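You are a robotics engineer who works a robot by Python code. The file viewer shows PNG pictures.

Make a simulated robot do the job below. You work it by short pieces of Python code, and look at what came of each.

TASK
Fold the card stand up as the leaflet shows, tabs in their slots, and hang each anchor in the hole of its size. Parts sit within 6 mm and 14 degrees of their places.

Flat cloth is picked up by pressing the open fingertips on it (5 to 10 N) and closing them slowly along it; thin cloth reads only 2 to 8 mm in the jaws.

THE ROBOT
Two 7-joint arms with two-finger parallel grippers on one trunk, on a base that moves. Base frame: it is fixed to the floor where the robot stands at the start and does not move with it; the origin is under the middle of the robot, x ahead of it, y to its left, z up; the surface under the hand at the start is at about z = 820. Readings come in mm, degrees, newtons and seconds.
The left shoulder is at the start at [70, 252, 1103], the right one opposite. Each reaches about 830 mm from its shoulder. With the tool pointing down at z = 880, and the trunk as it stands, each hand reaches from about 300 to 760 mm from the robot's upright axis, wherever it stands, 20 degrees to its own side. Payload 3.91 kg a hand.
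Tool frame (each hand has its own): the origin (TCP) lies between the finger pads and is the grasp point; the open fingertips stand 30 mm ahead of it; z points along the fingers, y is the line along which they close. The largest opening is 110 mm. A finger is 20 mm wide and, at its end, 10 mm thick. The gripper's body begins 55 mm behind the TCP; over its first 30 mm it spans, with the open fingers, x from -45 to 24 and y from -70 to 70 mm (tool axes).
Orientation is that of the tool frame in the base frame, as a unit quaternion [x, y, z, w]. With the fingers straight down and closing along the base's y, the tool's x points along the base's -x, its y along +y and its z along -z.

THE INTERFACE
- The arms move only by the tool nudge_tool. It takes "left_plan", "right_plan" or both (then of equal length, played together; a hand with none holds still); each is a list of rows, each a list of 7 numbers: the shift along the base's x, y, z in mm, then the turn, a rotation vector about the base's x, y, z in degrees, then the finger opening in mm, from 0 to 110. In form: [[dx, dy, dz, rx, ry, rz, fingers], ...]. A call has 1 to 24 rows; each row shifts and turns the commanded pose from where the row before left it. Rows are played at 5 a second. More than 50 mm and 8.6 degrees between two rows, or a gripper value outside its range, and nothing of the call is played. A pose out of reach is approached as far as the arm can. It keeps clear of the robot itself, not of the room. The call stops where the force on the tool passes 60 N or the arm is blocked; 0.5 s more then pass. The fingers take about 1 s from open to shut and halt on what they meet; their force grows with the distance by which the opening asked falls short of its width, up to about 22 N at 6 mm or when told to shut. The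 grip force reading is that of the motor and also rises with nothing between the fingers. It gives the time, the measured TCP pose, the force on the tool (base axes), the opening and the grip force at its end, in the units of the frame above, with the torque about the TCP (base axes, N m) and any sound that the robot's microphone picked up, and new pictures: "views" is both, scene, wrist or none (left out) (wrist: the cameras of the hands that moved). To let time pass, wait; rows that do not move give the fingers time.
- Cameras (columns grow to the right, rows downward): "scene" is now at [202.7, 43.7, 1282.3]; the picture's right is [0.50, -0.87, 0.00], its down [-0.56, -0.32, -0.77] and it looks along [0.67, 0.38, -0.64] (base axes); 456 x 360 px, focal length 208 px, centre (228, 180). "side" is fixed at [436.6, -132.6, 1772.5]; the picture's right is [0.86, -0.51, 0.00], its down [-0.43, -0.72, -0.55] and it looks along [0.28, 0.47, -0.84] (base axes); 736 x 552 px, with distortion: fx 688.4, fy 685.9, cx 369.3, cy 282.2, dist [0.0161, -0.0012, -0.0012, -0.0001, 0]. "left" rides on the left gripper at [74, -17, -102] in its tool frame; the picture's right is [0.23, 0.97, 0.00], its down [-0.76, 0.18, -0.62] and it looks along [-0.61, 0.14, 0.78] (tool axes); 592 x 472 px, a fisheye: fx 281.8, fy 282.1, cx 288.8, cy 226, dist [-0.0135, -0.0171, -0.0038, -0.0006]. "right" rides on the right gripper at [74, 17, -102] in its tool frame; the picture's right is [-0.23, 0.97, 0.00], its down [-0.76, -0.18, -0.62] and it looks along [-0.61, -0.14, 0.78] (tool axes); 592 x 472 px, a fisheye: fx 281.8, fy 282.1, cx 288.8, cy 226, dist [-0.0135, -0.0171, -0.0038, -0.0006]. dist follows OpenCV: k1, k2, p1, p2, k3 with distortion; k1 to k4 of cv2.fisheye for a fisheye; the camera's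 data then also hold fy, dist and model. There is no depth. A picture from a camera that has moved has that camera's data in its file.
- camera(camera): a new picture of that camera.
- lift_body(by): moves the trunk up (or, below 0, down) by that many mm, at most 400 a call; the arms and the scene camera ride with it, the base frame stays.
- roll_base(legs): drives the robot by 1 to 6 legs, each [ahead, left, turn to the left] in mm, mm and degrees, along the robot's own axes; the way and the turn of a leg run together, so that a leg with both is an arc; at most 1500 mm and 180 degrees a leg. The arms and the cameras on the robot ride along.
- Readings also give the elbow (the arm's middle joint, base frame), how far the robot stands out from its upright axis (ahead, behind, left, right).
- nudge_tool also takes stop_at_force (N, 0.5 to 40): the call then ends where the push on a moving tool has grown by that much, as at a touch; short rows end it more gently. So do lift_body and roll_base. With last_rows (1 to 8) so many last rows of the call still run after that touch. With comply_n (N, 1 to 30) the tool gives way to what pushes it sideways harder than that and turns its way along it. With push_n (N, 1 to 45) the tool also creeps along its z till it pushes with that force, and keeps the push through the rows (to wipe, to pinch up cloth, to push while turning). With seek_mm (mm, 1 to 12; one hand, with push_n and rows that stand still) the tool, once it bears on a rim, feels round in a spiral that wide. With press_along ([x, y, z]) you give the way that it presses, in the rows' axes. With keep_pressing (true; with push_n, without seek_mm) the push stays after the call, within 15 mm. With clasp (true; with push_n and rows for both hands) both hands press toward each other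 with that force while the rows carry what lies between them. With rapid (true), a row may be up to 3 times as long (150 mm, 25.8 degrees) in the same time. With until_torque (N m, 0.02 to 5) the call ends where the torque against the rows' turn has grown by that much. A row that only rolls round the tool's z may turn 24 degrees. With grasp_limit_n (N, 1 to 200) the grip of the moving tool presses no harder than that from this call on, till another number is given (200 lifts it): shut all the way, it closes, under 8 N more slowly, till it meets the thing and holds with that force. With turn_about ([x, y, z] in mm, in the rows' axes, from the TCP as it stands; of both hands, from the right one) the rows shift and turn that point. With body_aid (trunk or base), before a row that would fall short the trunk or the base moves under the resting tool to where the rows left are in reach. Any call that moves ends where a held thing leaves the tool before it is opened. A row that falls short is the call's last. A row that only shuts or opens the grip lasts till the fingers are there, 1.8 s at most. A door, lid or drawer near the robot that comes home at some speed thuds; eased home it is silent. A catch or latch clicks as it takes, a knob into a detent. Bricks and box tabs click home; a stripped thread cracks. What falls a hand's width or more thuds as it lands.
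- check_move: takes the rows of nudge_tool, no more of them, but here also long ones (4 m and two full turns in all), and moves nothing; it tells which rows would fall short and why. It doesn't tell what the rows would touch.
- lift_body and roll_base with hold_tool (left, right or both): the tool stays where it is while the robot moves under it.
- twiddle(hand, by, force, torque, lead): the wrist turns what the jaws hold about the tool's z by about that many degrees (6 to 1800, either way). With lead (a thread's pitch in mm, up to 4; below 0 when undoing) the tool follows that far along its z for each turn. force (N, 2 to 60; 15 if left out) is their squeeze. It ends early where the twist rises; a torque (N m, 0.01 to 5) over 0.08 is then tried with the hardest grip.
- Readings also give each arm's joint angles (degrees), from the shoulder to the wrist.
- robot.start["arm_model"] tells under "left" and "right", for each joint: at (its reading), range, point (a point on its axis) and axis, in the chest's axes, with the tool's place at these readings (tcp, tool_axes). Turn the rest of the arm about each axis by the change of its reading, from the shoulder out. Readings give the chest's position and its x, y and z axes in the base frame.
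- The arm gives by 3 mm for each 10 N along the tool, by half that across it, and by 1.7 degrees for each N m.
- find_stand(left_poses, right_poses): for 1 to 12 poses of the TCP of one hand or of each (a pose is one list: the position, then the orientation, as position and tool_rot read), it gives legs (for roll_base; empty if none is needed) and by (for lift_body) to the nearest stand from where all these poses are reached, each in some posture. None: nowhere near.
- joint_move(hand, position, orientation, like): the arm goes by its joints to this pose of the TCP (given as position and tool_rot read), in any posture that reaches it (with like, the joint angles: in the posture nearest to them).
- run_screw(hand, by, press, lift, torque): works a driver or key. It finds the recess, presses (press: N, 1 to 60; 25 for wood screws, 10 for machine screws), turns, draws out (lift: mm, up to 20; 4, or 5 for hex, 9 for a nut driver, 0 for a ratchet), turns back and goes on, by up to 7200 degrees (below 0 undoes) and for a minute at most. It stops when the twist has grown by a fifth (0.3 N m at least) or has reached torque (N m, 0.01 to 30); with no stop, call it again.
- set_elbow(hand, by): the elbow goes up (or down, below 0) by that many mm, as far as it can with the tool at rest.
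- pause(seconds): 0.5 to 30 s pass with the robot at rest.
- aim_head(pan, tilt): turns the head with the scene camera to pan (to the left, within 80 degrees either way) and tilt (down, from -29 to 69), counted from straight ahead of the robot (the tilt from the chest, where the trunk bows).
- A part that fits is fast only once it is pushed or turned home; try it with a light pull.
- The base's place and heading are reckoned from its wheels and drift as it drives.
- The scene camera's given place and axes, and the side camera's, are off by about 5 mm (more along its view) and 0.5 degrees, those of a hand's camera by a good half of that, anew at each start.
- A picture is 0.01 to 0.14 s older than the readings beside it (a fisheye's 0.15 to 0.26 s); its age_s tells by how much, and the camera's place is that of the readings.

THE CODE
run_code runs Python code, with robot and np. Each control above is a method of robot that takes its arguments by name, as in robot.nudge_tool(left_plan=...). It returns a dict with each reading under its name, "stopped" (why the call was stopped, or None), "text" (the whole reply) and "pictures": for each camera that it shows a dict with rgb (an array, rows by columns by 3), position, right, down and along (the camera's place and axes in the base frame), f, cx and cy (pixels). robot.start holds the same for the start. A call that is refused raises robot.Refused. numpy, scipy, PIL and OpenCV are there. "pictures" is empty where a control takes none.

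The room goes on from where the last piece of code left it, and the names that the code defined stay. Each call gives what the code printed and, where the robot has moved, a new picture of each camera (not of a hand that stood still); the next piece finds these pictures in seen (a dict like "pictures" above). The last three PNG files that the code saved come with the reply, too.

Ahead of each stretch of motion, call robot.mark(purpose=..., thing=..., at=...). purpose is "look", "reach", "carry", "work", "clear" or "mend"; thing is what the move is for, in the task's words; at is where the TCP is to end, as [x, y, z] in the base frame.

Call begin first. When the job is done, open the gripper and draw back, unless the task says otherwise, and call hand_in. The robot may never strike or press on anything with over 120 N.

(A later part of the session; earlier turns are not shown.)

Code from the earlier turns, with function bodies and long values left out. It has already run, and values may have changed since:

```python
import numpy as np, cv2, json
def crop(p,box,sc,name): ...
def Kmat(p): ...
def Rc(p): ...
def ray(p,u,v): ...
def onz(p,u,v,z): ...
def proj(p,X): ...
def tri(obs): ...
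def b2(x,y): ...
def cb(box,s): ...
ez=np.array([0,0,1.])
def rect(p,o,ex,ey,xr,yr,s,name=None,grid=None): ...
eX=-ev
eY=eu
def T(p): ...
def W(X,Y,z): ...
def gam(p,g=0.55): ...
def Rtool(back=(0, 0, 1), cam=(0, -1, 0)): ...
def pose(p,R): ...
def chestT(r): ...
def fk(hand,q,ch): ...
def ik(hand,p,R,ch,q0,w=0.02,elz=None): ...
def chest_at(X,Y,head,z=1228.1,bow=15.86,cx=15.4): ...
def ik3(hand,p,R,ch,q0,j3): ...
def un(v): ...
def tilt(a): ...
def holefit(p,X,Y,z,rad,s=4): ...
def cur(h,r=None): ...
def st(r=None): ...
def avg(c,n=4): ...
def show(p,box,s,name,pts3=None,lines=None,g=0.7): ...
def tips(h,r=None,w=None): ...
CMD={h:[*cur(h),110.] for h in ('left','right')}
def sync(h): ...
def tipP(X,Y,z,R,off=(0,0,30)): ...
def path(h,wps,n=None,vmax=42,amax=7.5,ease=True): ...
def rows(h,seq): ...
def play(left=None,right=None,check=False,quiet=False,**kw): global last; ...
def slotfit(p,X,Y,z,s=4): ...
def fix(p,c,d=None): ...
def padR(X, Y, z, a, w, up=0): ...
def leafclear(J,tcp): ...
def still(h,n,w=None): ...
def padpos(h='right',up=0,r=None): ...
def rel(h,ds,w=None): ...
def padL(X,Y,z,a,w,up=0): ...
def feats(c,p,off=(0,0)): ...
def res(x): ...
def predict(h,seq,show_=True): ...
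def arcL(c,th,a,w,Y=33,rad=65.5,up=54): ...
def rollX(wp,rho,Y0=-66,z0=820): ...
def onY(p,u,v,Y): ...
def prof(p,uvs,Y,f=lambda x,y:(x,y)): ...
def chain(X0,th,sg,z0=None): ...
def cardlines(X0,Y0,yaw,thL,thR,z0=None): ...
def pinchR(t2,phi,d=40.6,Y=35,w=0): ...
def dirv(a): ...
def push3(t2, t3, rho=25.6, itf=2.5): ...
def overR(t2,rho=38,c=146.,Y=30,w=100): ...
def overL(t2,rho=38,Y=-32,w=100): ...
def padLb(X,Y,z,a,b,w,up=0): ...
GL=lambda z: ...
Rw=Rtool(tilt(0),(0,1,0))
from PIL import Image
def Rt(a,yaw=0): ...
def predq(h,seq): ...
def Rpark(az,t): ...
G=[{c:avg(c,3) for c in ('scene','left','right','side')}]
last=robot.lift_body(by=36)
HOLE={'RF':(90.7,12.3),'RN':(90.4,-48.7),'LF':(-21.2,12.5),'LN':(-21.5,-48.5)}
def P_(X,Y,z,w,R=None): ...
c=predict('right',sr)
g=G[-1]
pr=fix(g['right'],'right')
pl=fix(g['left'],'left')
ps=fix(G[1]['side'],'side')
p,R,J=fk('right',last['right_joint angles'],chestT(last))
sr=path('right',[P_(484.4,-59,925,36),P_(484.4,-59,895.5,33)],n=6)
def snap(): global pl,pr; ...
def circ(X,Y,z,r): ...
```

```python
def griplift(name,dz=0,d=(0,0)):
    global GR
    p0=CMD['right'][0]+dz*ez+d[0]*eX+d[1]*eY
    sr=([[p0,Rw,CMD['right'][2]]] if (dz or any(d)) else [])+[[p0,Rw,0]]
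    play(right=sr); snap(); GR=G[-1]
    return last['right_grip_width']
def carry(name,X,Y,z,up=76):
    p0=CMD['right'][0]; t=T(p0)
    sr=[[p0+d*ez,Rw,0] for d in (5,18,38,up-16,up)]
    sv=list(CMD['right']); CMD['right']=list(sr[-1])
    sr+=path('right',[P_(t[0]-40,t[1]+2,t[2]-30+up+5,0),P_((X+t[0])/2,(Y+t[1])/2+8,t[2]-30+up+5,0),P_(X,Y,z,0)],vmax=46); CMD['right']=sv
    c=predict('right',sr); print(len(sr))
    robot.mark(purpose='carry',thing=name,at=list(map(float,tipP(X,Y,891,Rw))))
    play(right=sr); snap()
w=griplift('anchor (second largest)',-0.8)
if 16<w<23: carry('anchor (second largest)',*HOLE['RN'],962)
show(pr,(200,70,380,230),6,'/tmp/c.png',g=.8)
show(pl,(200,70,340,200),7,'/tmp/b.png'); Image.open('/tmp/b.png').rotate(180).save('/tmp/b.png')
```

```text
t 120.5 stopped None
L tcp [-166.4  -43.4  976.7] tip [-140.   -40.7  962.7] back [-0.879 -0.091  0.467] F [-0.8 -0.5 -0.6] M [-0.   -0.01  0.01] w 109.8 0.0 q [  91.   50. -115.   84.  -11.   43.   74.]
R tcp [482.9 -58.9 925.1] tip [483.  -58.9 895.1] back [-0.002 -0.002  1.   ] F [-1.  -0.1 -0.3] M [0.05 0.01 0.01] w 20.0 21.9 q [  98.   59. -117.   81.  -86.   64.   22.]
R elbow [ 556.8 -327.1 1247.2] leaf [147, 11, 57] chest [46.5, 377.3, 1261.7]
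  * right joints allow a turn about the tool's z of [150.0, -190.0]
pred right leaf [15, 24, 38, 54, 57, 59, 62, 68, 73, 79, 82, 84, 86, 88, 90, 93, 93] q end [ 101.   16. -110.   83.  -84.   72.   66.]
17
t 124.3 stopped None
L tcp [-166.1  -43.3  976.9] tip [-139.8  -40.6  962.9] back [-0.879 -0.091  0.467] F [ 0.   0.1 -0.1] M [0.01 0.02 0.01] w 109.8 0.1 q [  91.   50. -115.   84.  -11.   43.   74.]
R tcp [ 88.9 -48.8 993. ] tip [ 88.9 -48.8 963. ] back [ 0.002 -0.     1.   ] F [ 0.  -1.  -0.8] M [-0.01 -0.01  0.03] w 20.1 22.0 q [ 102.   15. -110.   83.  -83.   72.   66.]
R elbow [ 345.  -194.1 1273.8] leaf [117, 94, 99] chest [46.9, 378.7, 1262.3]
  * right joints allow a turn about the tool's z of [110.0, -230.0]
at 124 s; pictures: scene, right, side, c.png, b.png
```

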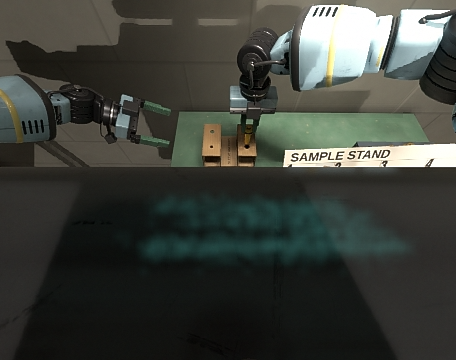

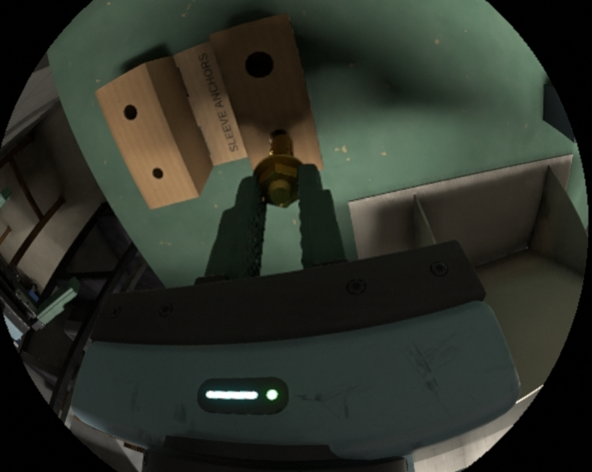

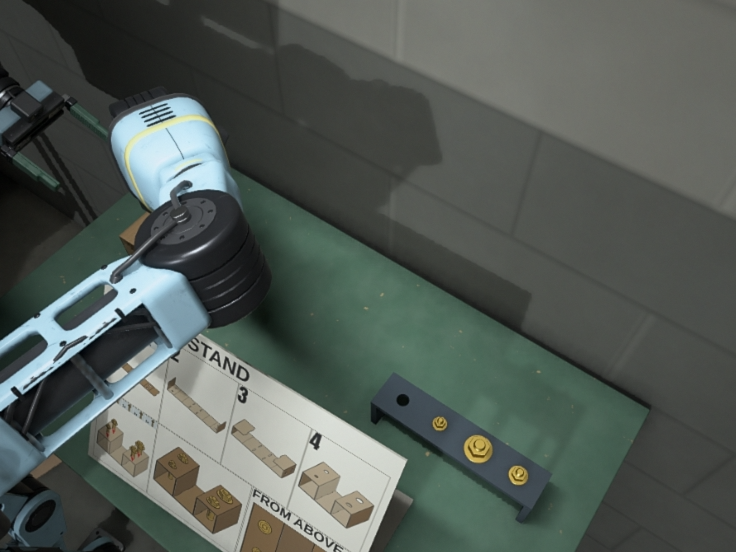

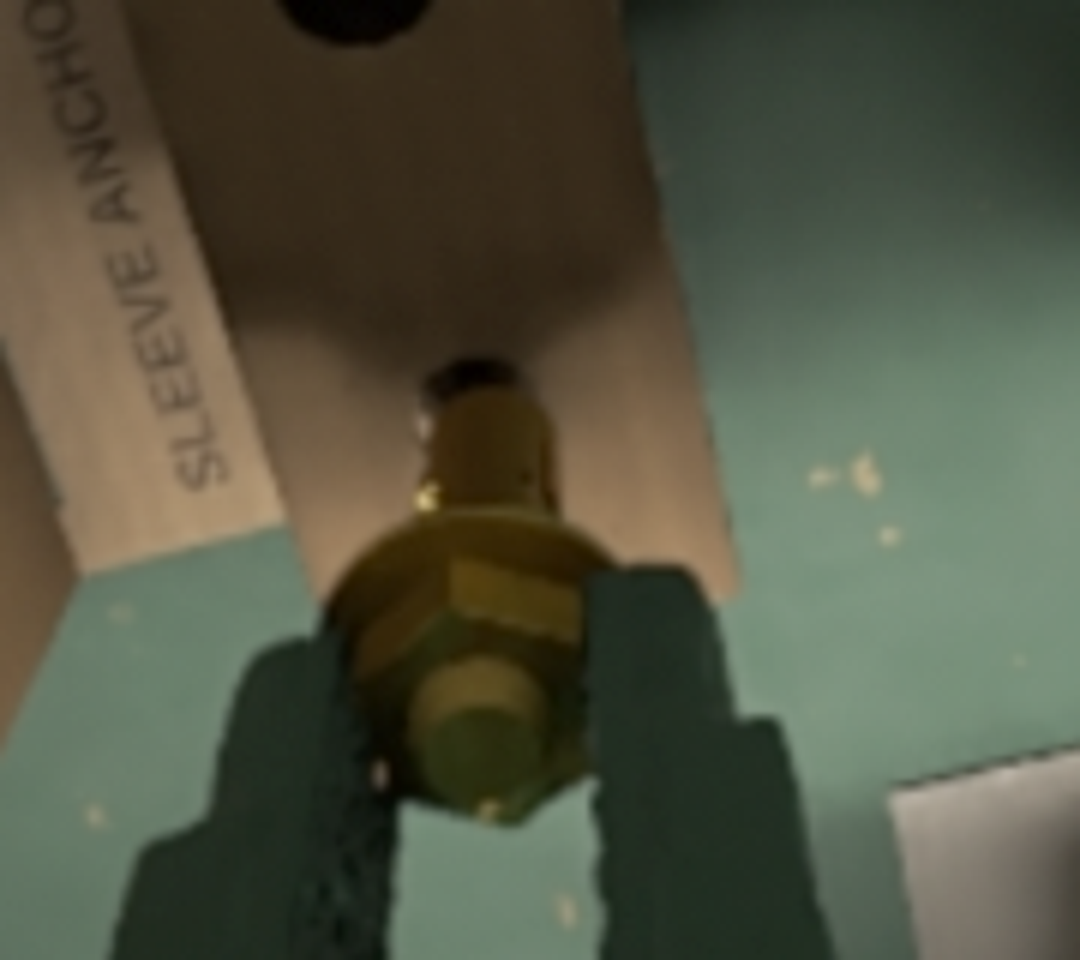

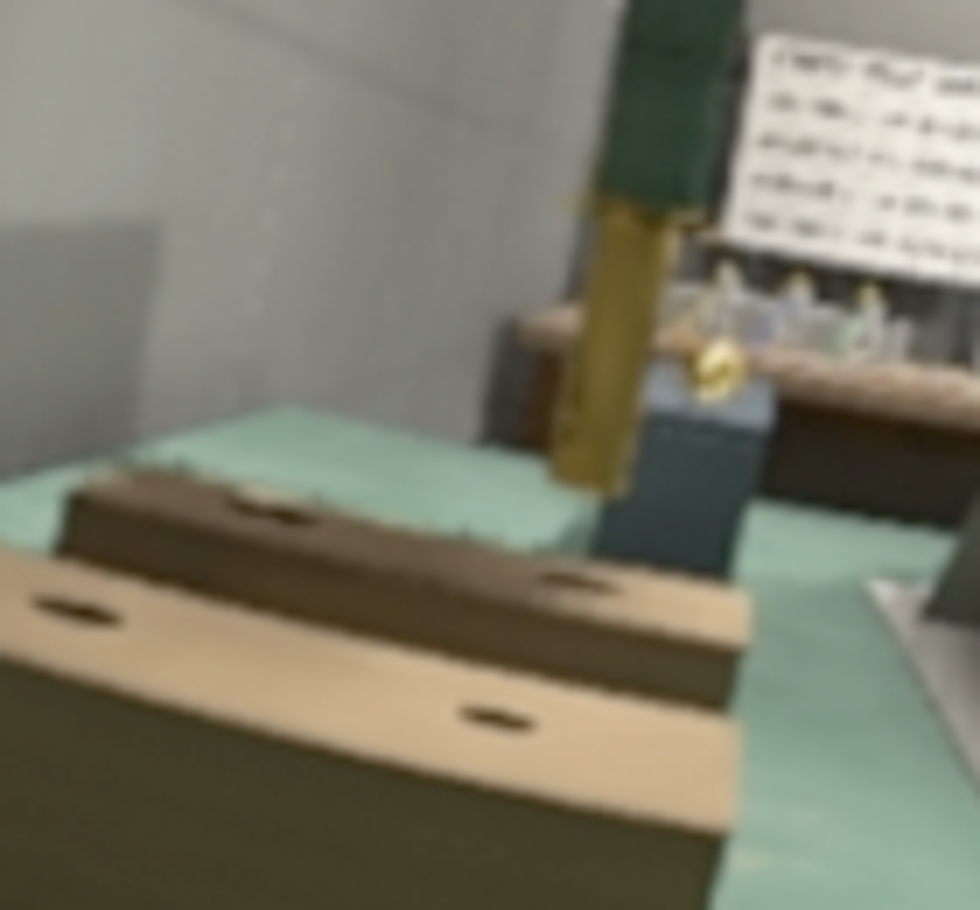

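```python
def align(X,Y,s=14,g=.6):
    a=rect(gam(pl,.8),W(X,Y,0),eY,-ez,(-20,20),(-935,-872),s)
    b=rect(gam(pr,g),W(X,Y,0),eX,-ez,(-20,20),(-985,-859),s); b=cv2.resize(b,(b.shape[1],a.shape[0]))
    c=rect(gam(fix(G[-1]['scene'],'scene'),.7),W(X,Y,0),eX,-ez,(-20,20),(-985,-859),s); c=cv2.resize(c,(b.shape[1],a.shape[0]))
    for im in (a,b,c):
        for x in range(-15,16,5):
            for y in range(0,im.shape[0],35): cv2.circle(im,(int((x+20)*s),y),1 if x else 2,(255,0,0) if x else (0,255,255),-1)
    Image.fromarray(np.hstack([a,b,c])).save('/tmp/al.png')
align(*HOLE['RN'])
rect(gam(pr,.7),W(0,0,886.8),eX,-eY,(-55,125),(-55,90),6,'/tmp/a.png',10)
```

```text
at 124 s; pictures: al.png, a.png
```

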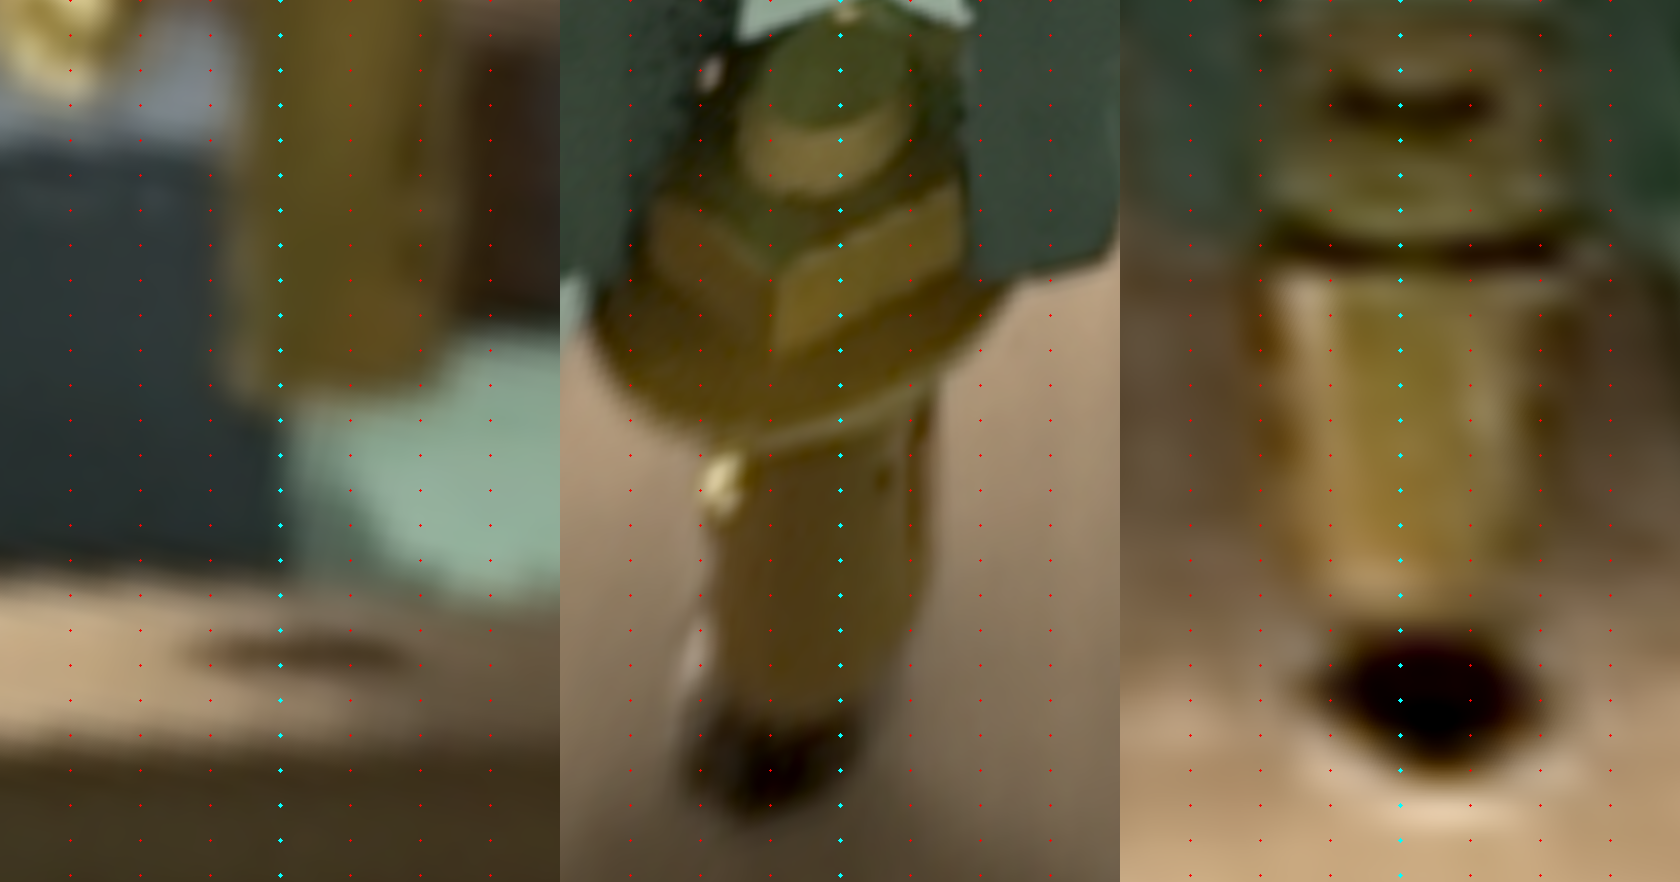

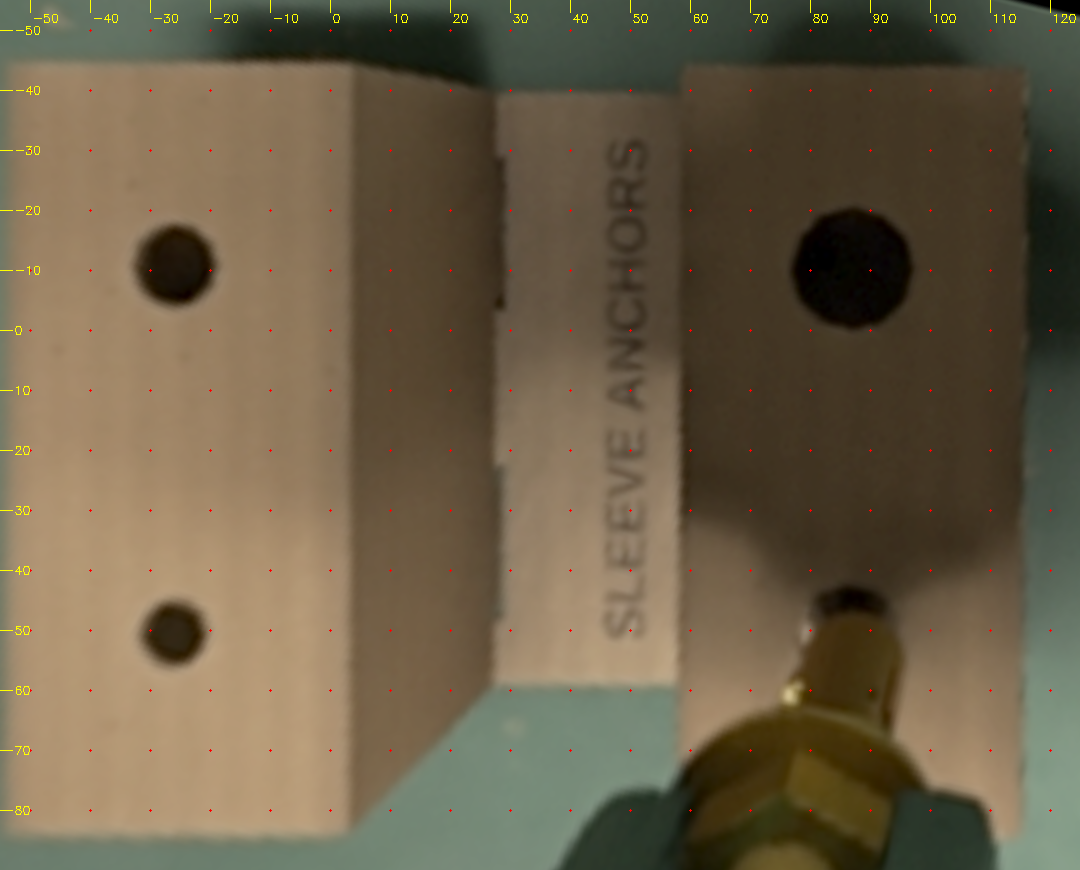

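```python
print({c:G[-1][c].get('age_s') for c in ('scene','left','right','side')})
old=G[-1]; snap()
print({c:G[-1][c].get('age_s') for c in ('scene','left','right','side')})
r=robot.camera(camera='right'); print(r['text'][:600])
print(T(old['right']['position']),T(G[-1]['right']['position']))
align(*HOLE['RN'])
rect(gam(pr,.7),W(0,0,886.8),eX,-eY,(-55,125),(-55,90),6,'/tmp/a.png',10)
```

```text
{'scene': 0.097, 'left': 0.181, 'right': 0.204, 'side': 0.08}
{'scene': 0.097, 'left': 0.181, 'right': 0.204, 'side': 0.08}
taken
[ 106.5   24.1 1095. ] [ 106.5   24.1 1095. ]
at 124 s; pictures: al.png, a.png
```

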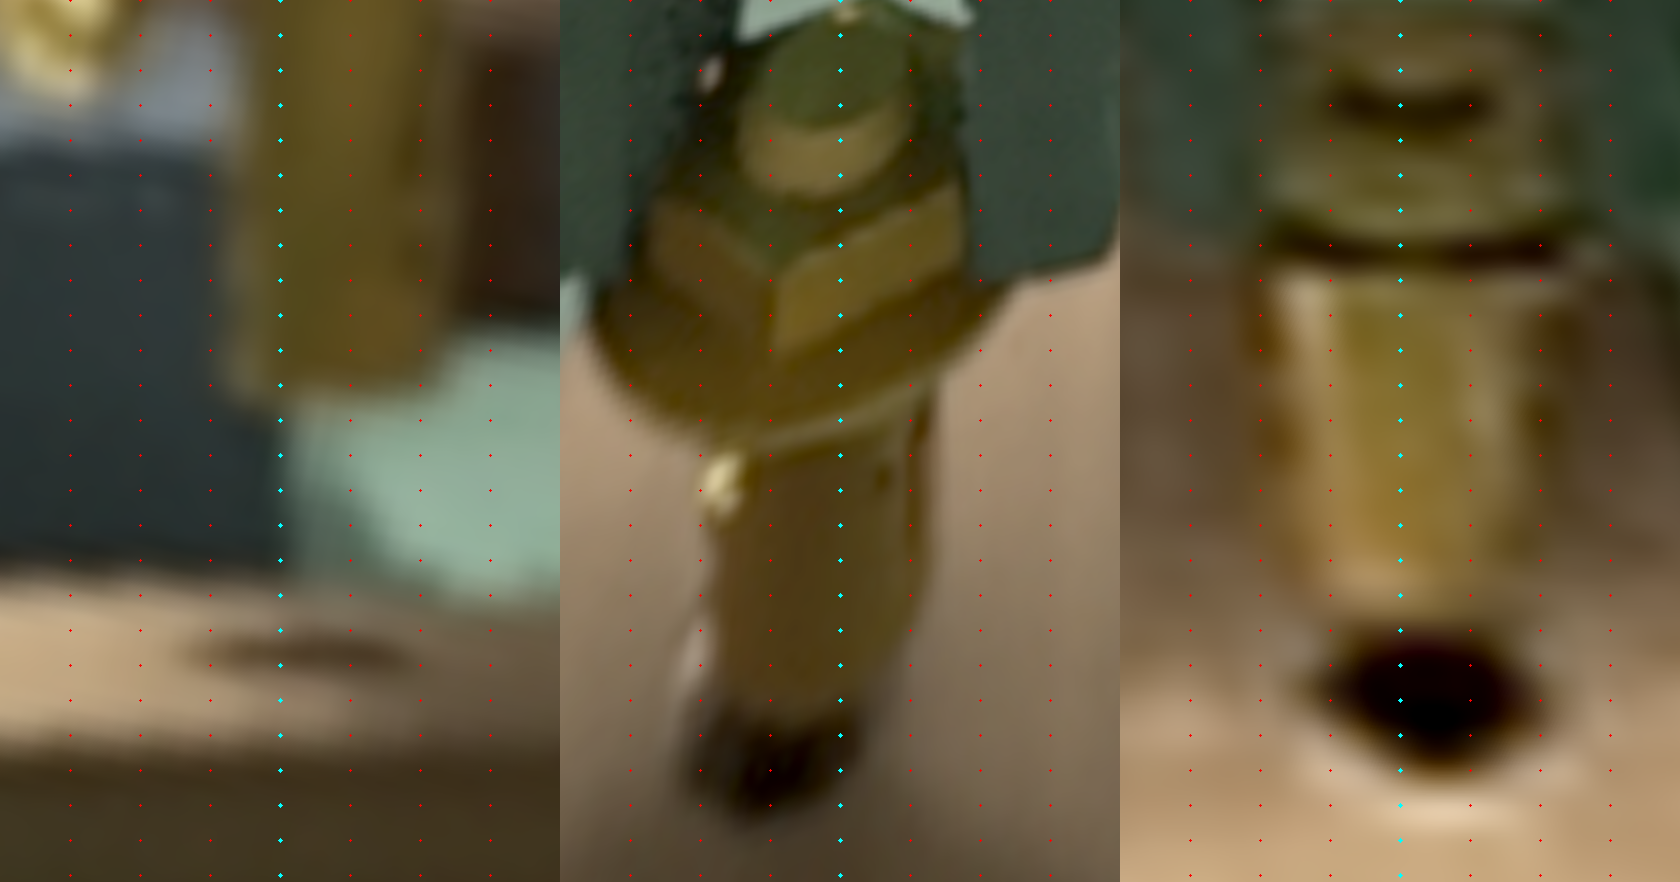

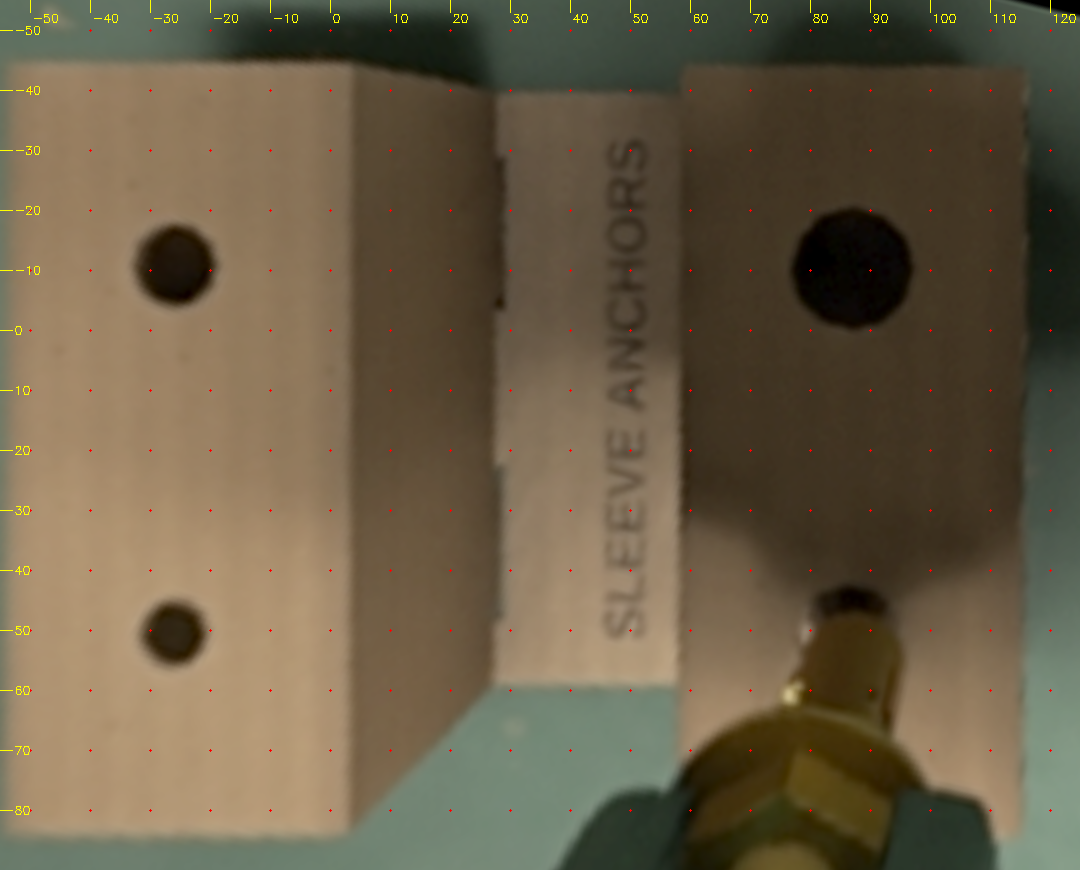

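```python
X,Y=HOLE['RN']
sr=[P_(X+.5,Y-.6,956,0),P_(X+.8,Y-1,950,0)]; sr+=[sr[-1]]*2
play(right=sr); snap()
align(*HOLE['RN'])
rect(gam(pr,.7),W(0,0,886.8),eX,-eY,(-55,125),(-55,90),6,'/tmp/a.png',10)
```

```text
t 125.2 stopped None
L tcp [-166.   -43.4  976.9] tip [-139.7  -40.6  962.9] back [-0.879 -0.091  0.467] F [ 0.5 -0.2 -0.2] M [ 0.04  0.01 -0.03] w 109.8 0.0 q [  91.   50. -115.   84.  -11.   43.   74.]
R tcp [ 91.  -48.7 979.3] tip [ 90.9 -48.7 949.3] back [ 0.004 -0.001  1.   ] F [-0.5 -0.4 -0.3] M [-0.03 -0.01 -0.02] w 20.1 21.8 q [ 100.   15. -110.   83.  -84.   71.   66.]
R elbow [ 345.2 -193.9 1266.5] leaf [110, 85, 97] chest [46.9, 378.6, 1262.2]
  * left_mean force [-0.11, -0.11, 0.18]
  * right_mean force [-0.13, -0.3, -1.65]
  * right joints allow a turn about the tool's z of [120.0, -230.0]
at 125 s; pictures: scene, right, side, al.png, a.png
```

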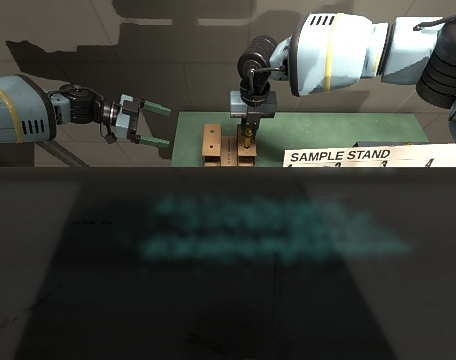

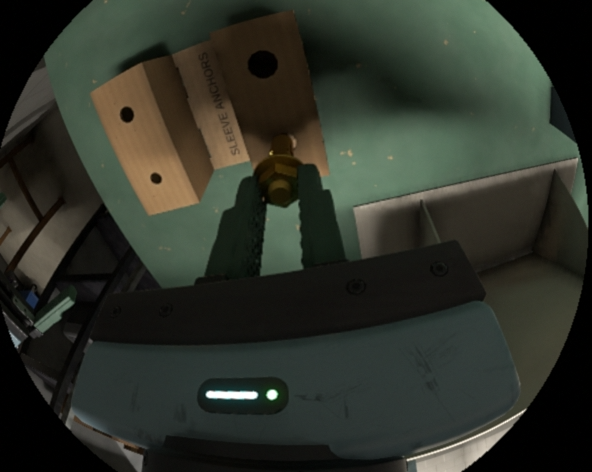

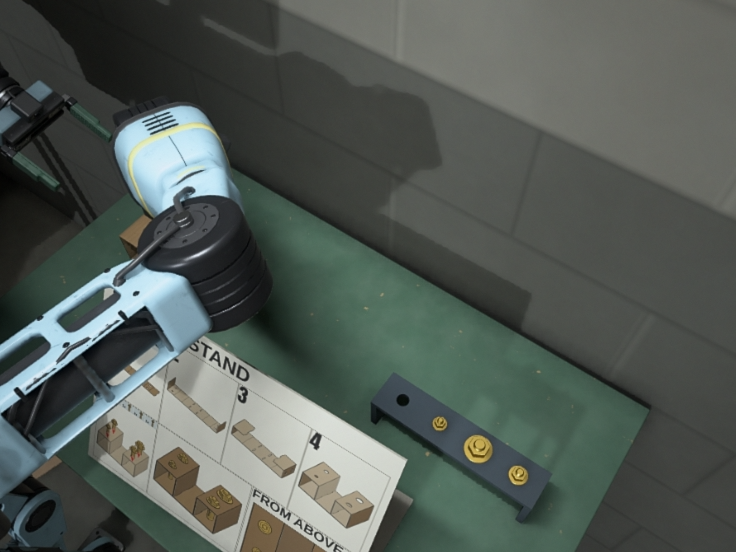

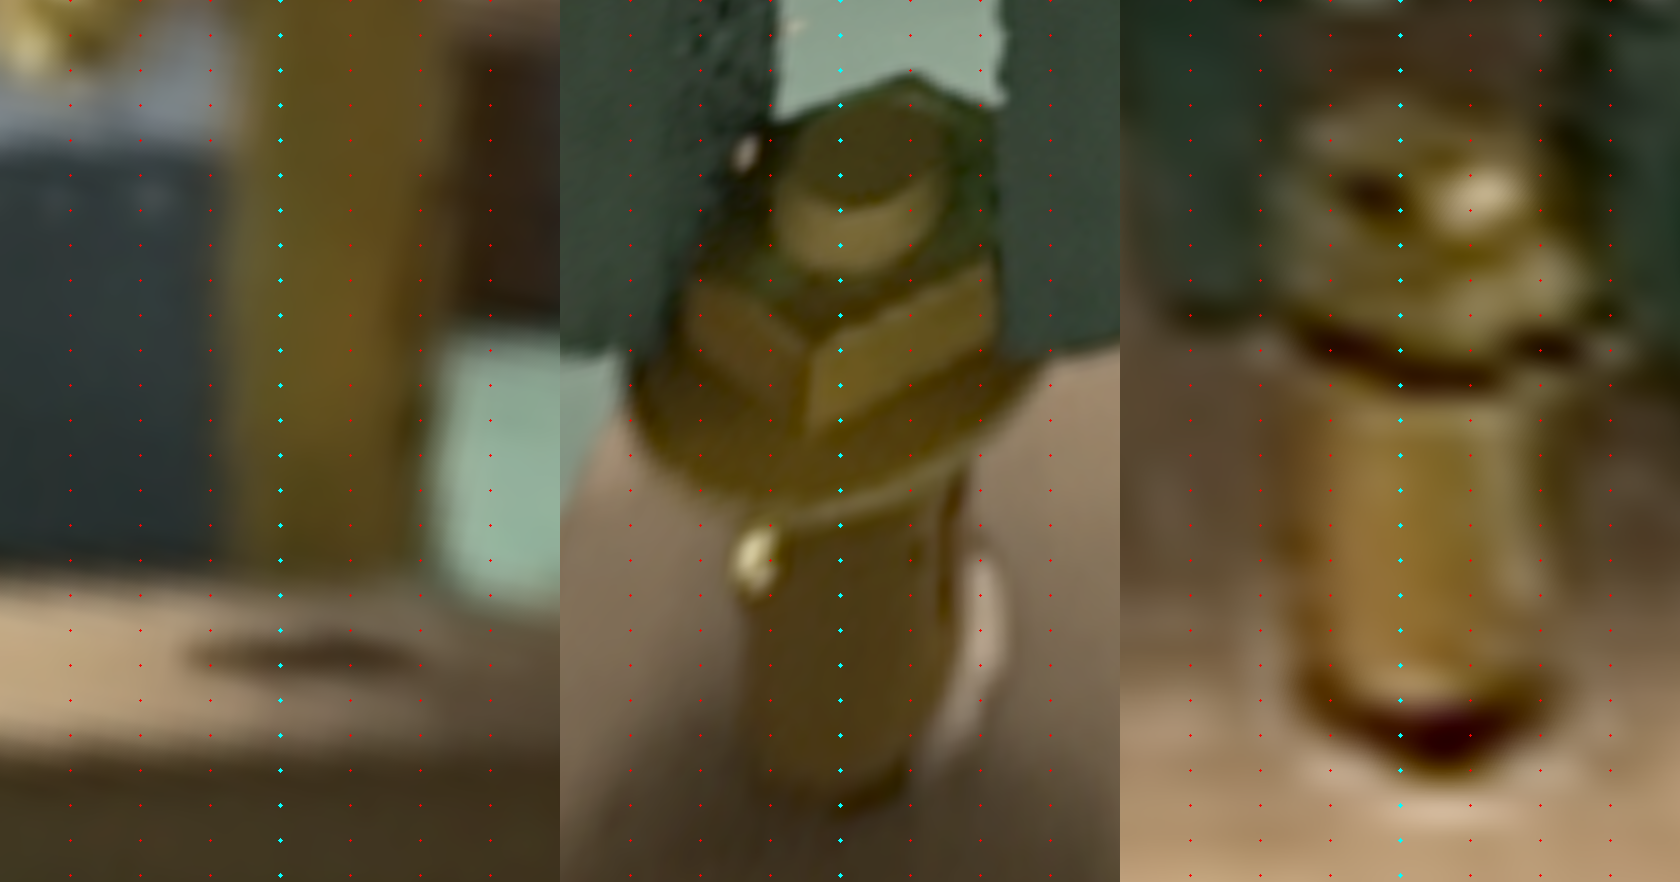

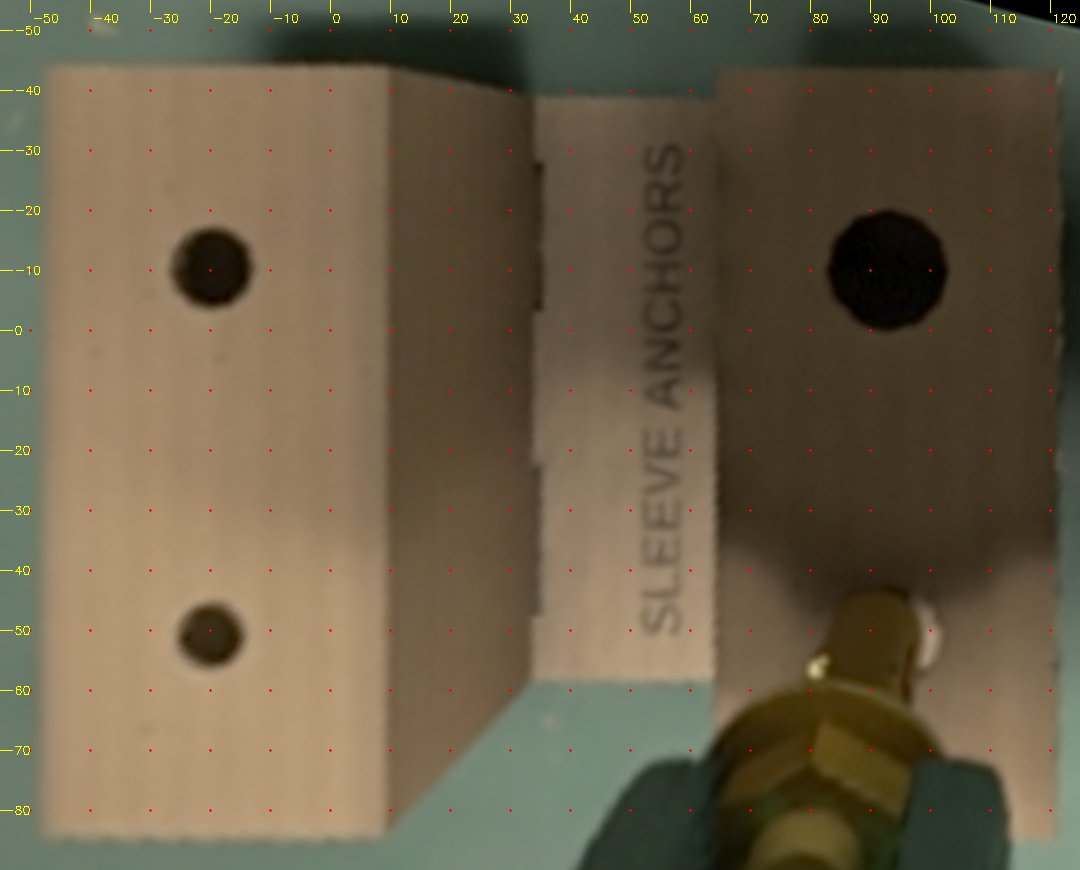

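```python
RAD={'RF':10,'RN':8.5,'LF':7,'LN':5.5}
def darkfit(p,X,Y,rad,s=6,z=886.8):
    im=rect(p,W(X,Y,z),eX,eY,(-20,20),(-20,20),s).astype(np.float32); f=np.log(im[...,0]+8)
    k=np.zeros((int(2*(rad+3)*s)|1,)*2,np.float32); c=k.shape[0]//2
    yy,xx=np.mgrid[:k.shape[0],:k.shape[1]]; k[:]=np.clip((np.hypot(xx-c,yy-c)-rad*s)/s+.5,0,1)
    m=cv2.matchTemplate(f,k,cv2.TM_CCOEFF_NORMED); _,mx,_,loc=cv2.minMaxLoc(m)
    return np.array([X-20+(loc[0]+c)/s,Y-20+(loc[1]+c)/s]),round(mx,2)
def holes(Lsh):
    o={k:darkfit(pr,*HOLE[k],RAD[k]-.2) for k in HOLE}; p,R=cur('right')
    print(o,'axis end',T(p+(30+Lsh)*R[:,2])); return o
holes(57.5)
sr=rel('right',[(1.5,-2,-2)]); sr+=[sr[-1]]*2
play(right=sr); snap(); holes(57.5)
align(*HOLE['RN'])
rect(gam(pr,.6),W(0,0,886.8),eX,-eY,(60,125),(25,90),14,'/tmp/a.png',5)
```

```text
{'RF': (array([92.9, 10. ]), 0.99), 'RN': (array([ 87.6, -40. ]), 0.57), 'LF': (array([-19.5,  10.3]), 0.95), 'LN': (array([-19.8, -51. ]), 0.97)} axis end [ 90.7 -48.7 891.8]
t 125.9 stopped None
L tcp [-166.   -43.4  976.8] tip [-139.7  -40.6  962.8] back [-0.879 -0.091  0.467] F [0.  0.  0.7] M [0.   0.01 0.02] w 109.8 0.0 q [  91.   50. -115.   84.  -11.   43.   74.]
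R tcp [ 91.7 -50.5 976.9] tip [ 91.6 -50.5 946.9] back [ 0.004 -0.001  1.   ] F [ 0.1  0.1 -1.7] M [-0.02 -0.01  0.01] w 20.1 21.8 q [ 100.   16. -110.   84.  -85.   71.   66.]
R elbow [ 348.2 -194.3 1265.7] leaf [109, 83, 94] chest [47.0, 378.5, 1262.2]
  * left_mean force [-0.14, -0.19, 0.27]
  * right_mean force [-0.13, -0.58, -1.65]
  * right joints allow a turn about the tool's z of [120.0, -230.0]
{'RF': (array([92.9, 11.1]), 0.99), 'RN': (array([ 89.6, -41.4]), 0.52), 'LF': (array([-19.7,  11.2]), 0.95), 'LN': (array([-19.8, -50. ]), 0.96)} axis end [ 91.3 -50.5 889.4]
at 126 s; pictures: scene, side, al.png, a.png
```

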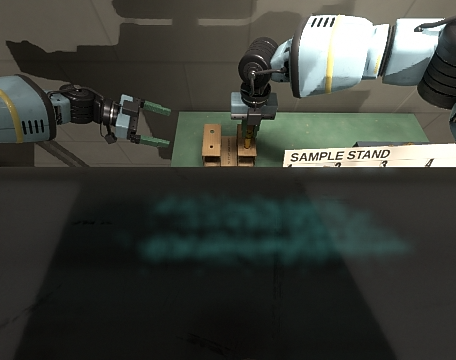

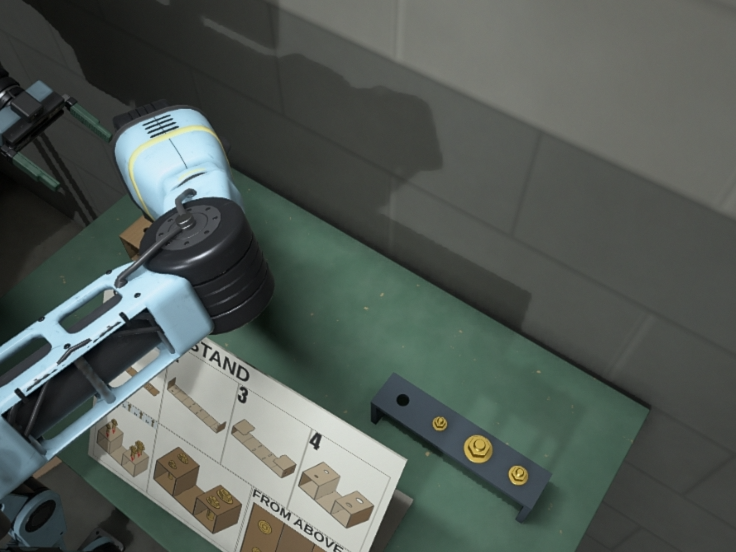

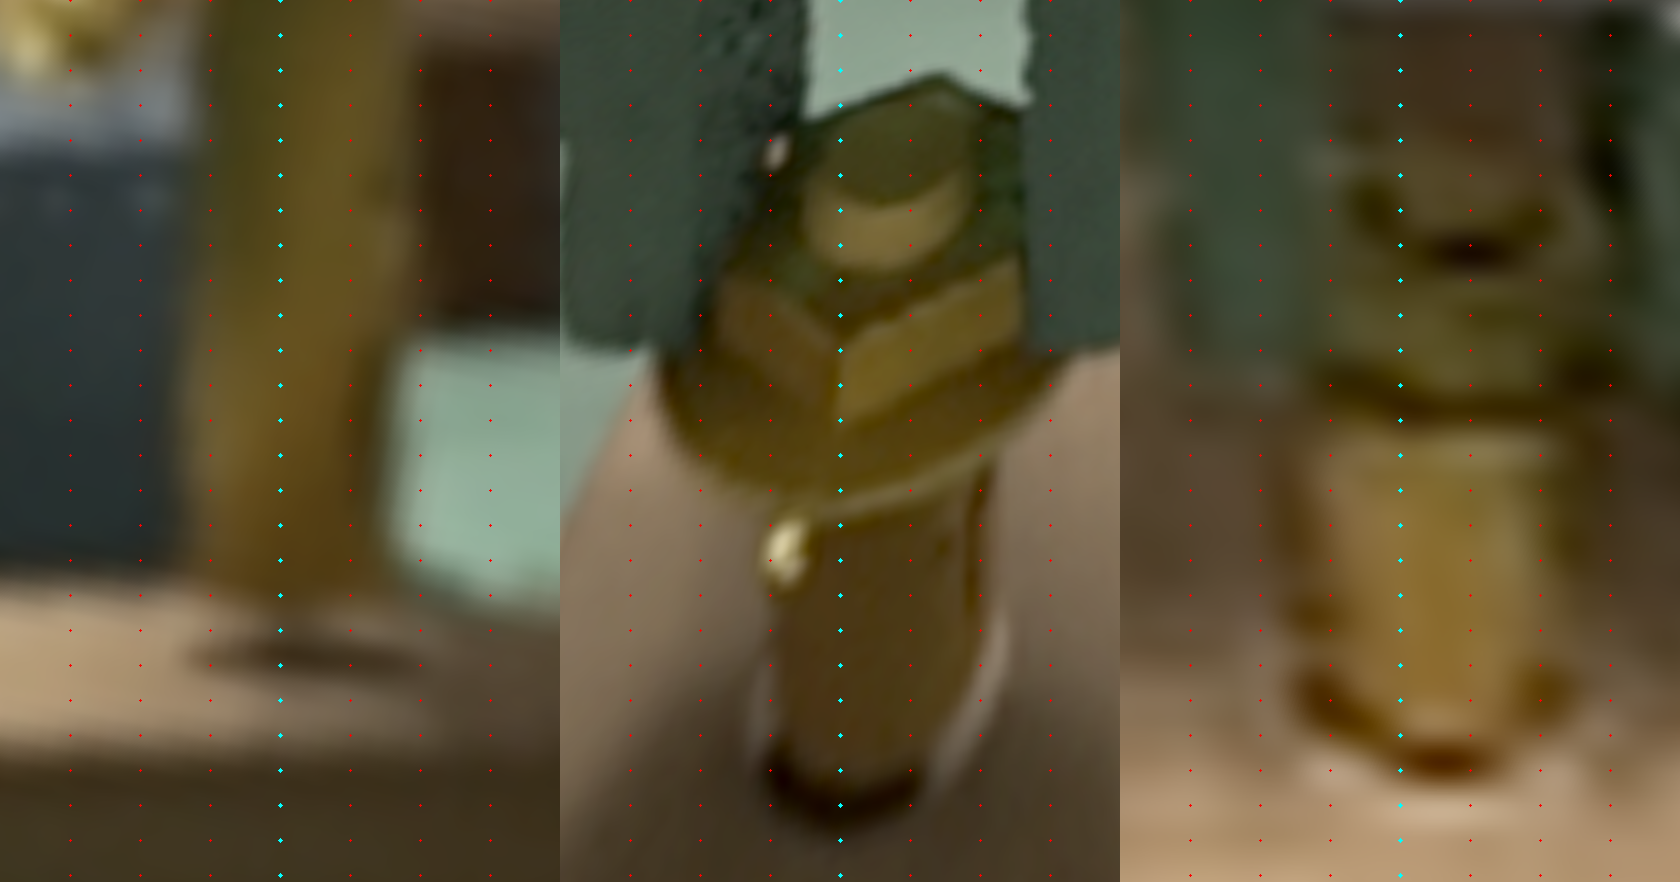

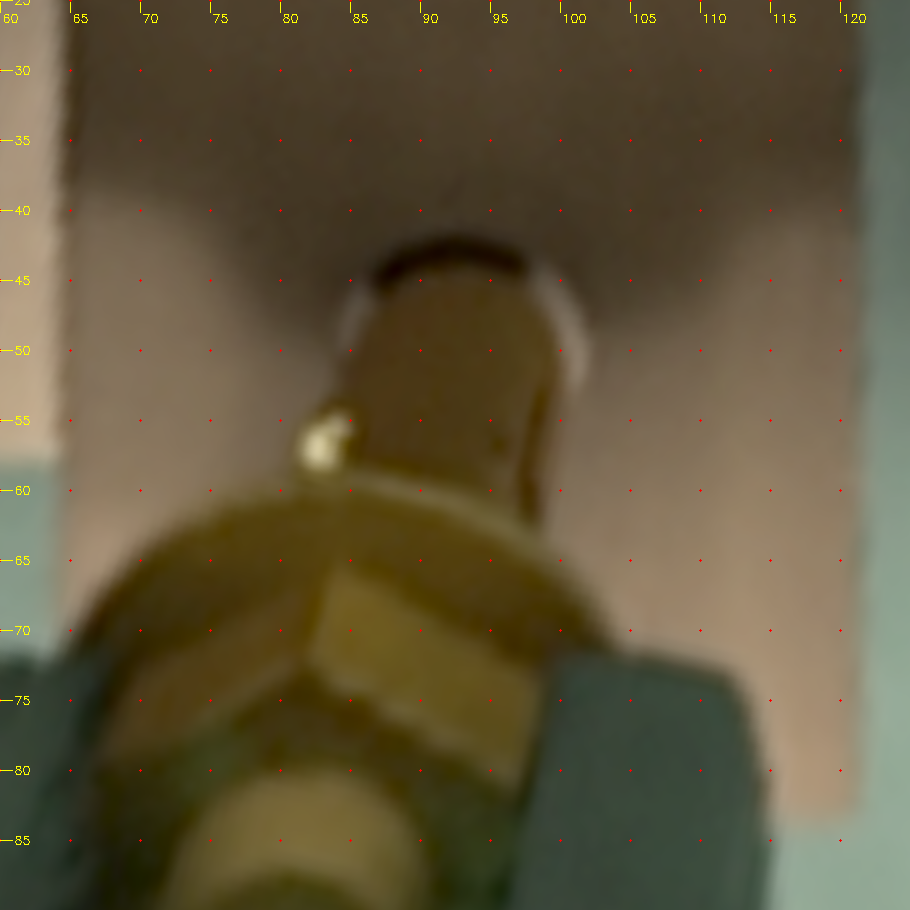

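```python
def insert(dx,dy,zend,first=(0.5,2.5,5,8)):
    z0=T(CMD['right'][0])[2]-30; D=z0-zend
    ds=list(first)+list(np.linspace(first[-1],D-4,int(np.ceil((D-4-first[-1])/5))+1)[1:])+[D-1.5,D]
    sr=rel('right',[(dx,dy,-d) for d in ds]); sr+=[sr[-1]]*2
    play(right=sr,stop_at_force=4); snap()
    show(pr,(200,100,380,260),5,'/tmp/c.png',g=.7)
    show(pl,(200,70,390,200),6,'/tmp/b.png'); Image.open('/tmp/b.png').rotate(180).save('/tmp/b.png')
insert(.2,.8,891.5)
```

```text
t 129.5 stopped None
L tcp [-166.   -43.4  976.9] tip [-139.7  -40.6  962.9] back [-0.879 -0.091  0.467] F [ 0.5 -1.4  0.1] M [ 0.01 -0.01  0.  ] w 109.8 0.2 q [  91.   50. -115.   84.  -11.   43.   74.]
R tcp [ 92.4 -49.8 922. ] tip [ 92.3 -49.7 892. ] back [ 0.004 -0.001  1.   ] F [ 0.1 -0.6 -0.8] M [-0.04 -0.04  0.  ] w 20.1 22.0 q [  95.   14. -114.   79.  -87.   66.   65.]
R elbow [ 335.6 -193.6 1236.3] leaf [80, 50, 95] chest [46.4, 378.3, 1262.7]
  * left_mean force [0.13, 0.18, 0.05]
  * right_mean force [-0.11, 0.13, -1.15]
  * right joints allow a turn about the tool's z of [110.0, -230.0]
at 130 s; pictures: scene, right, side, c.png, b.png
```

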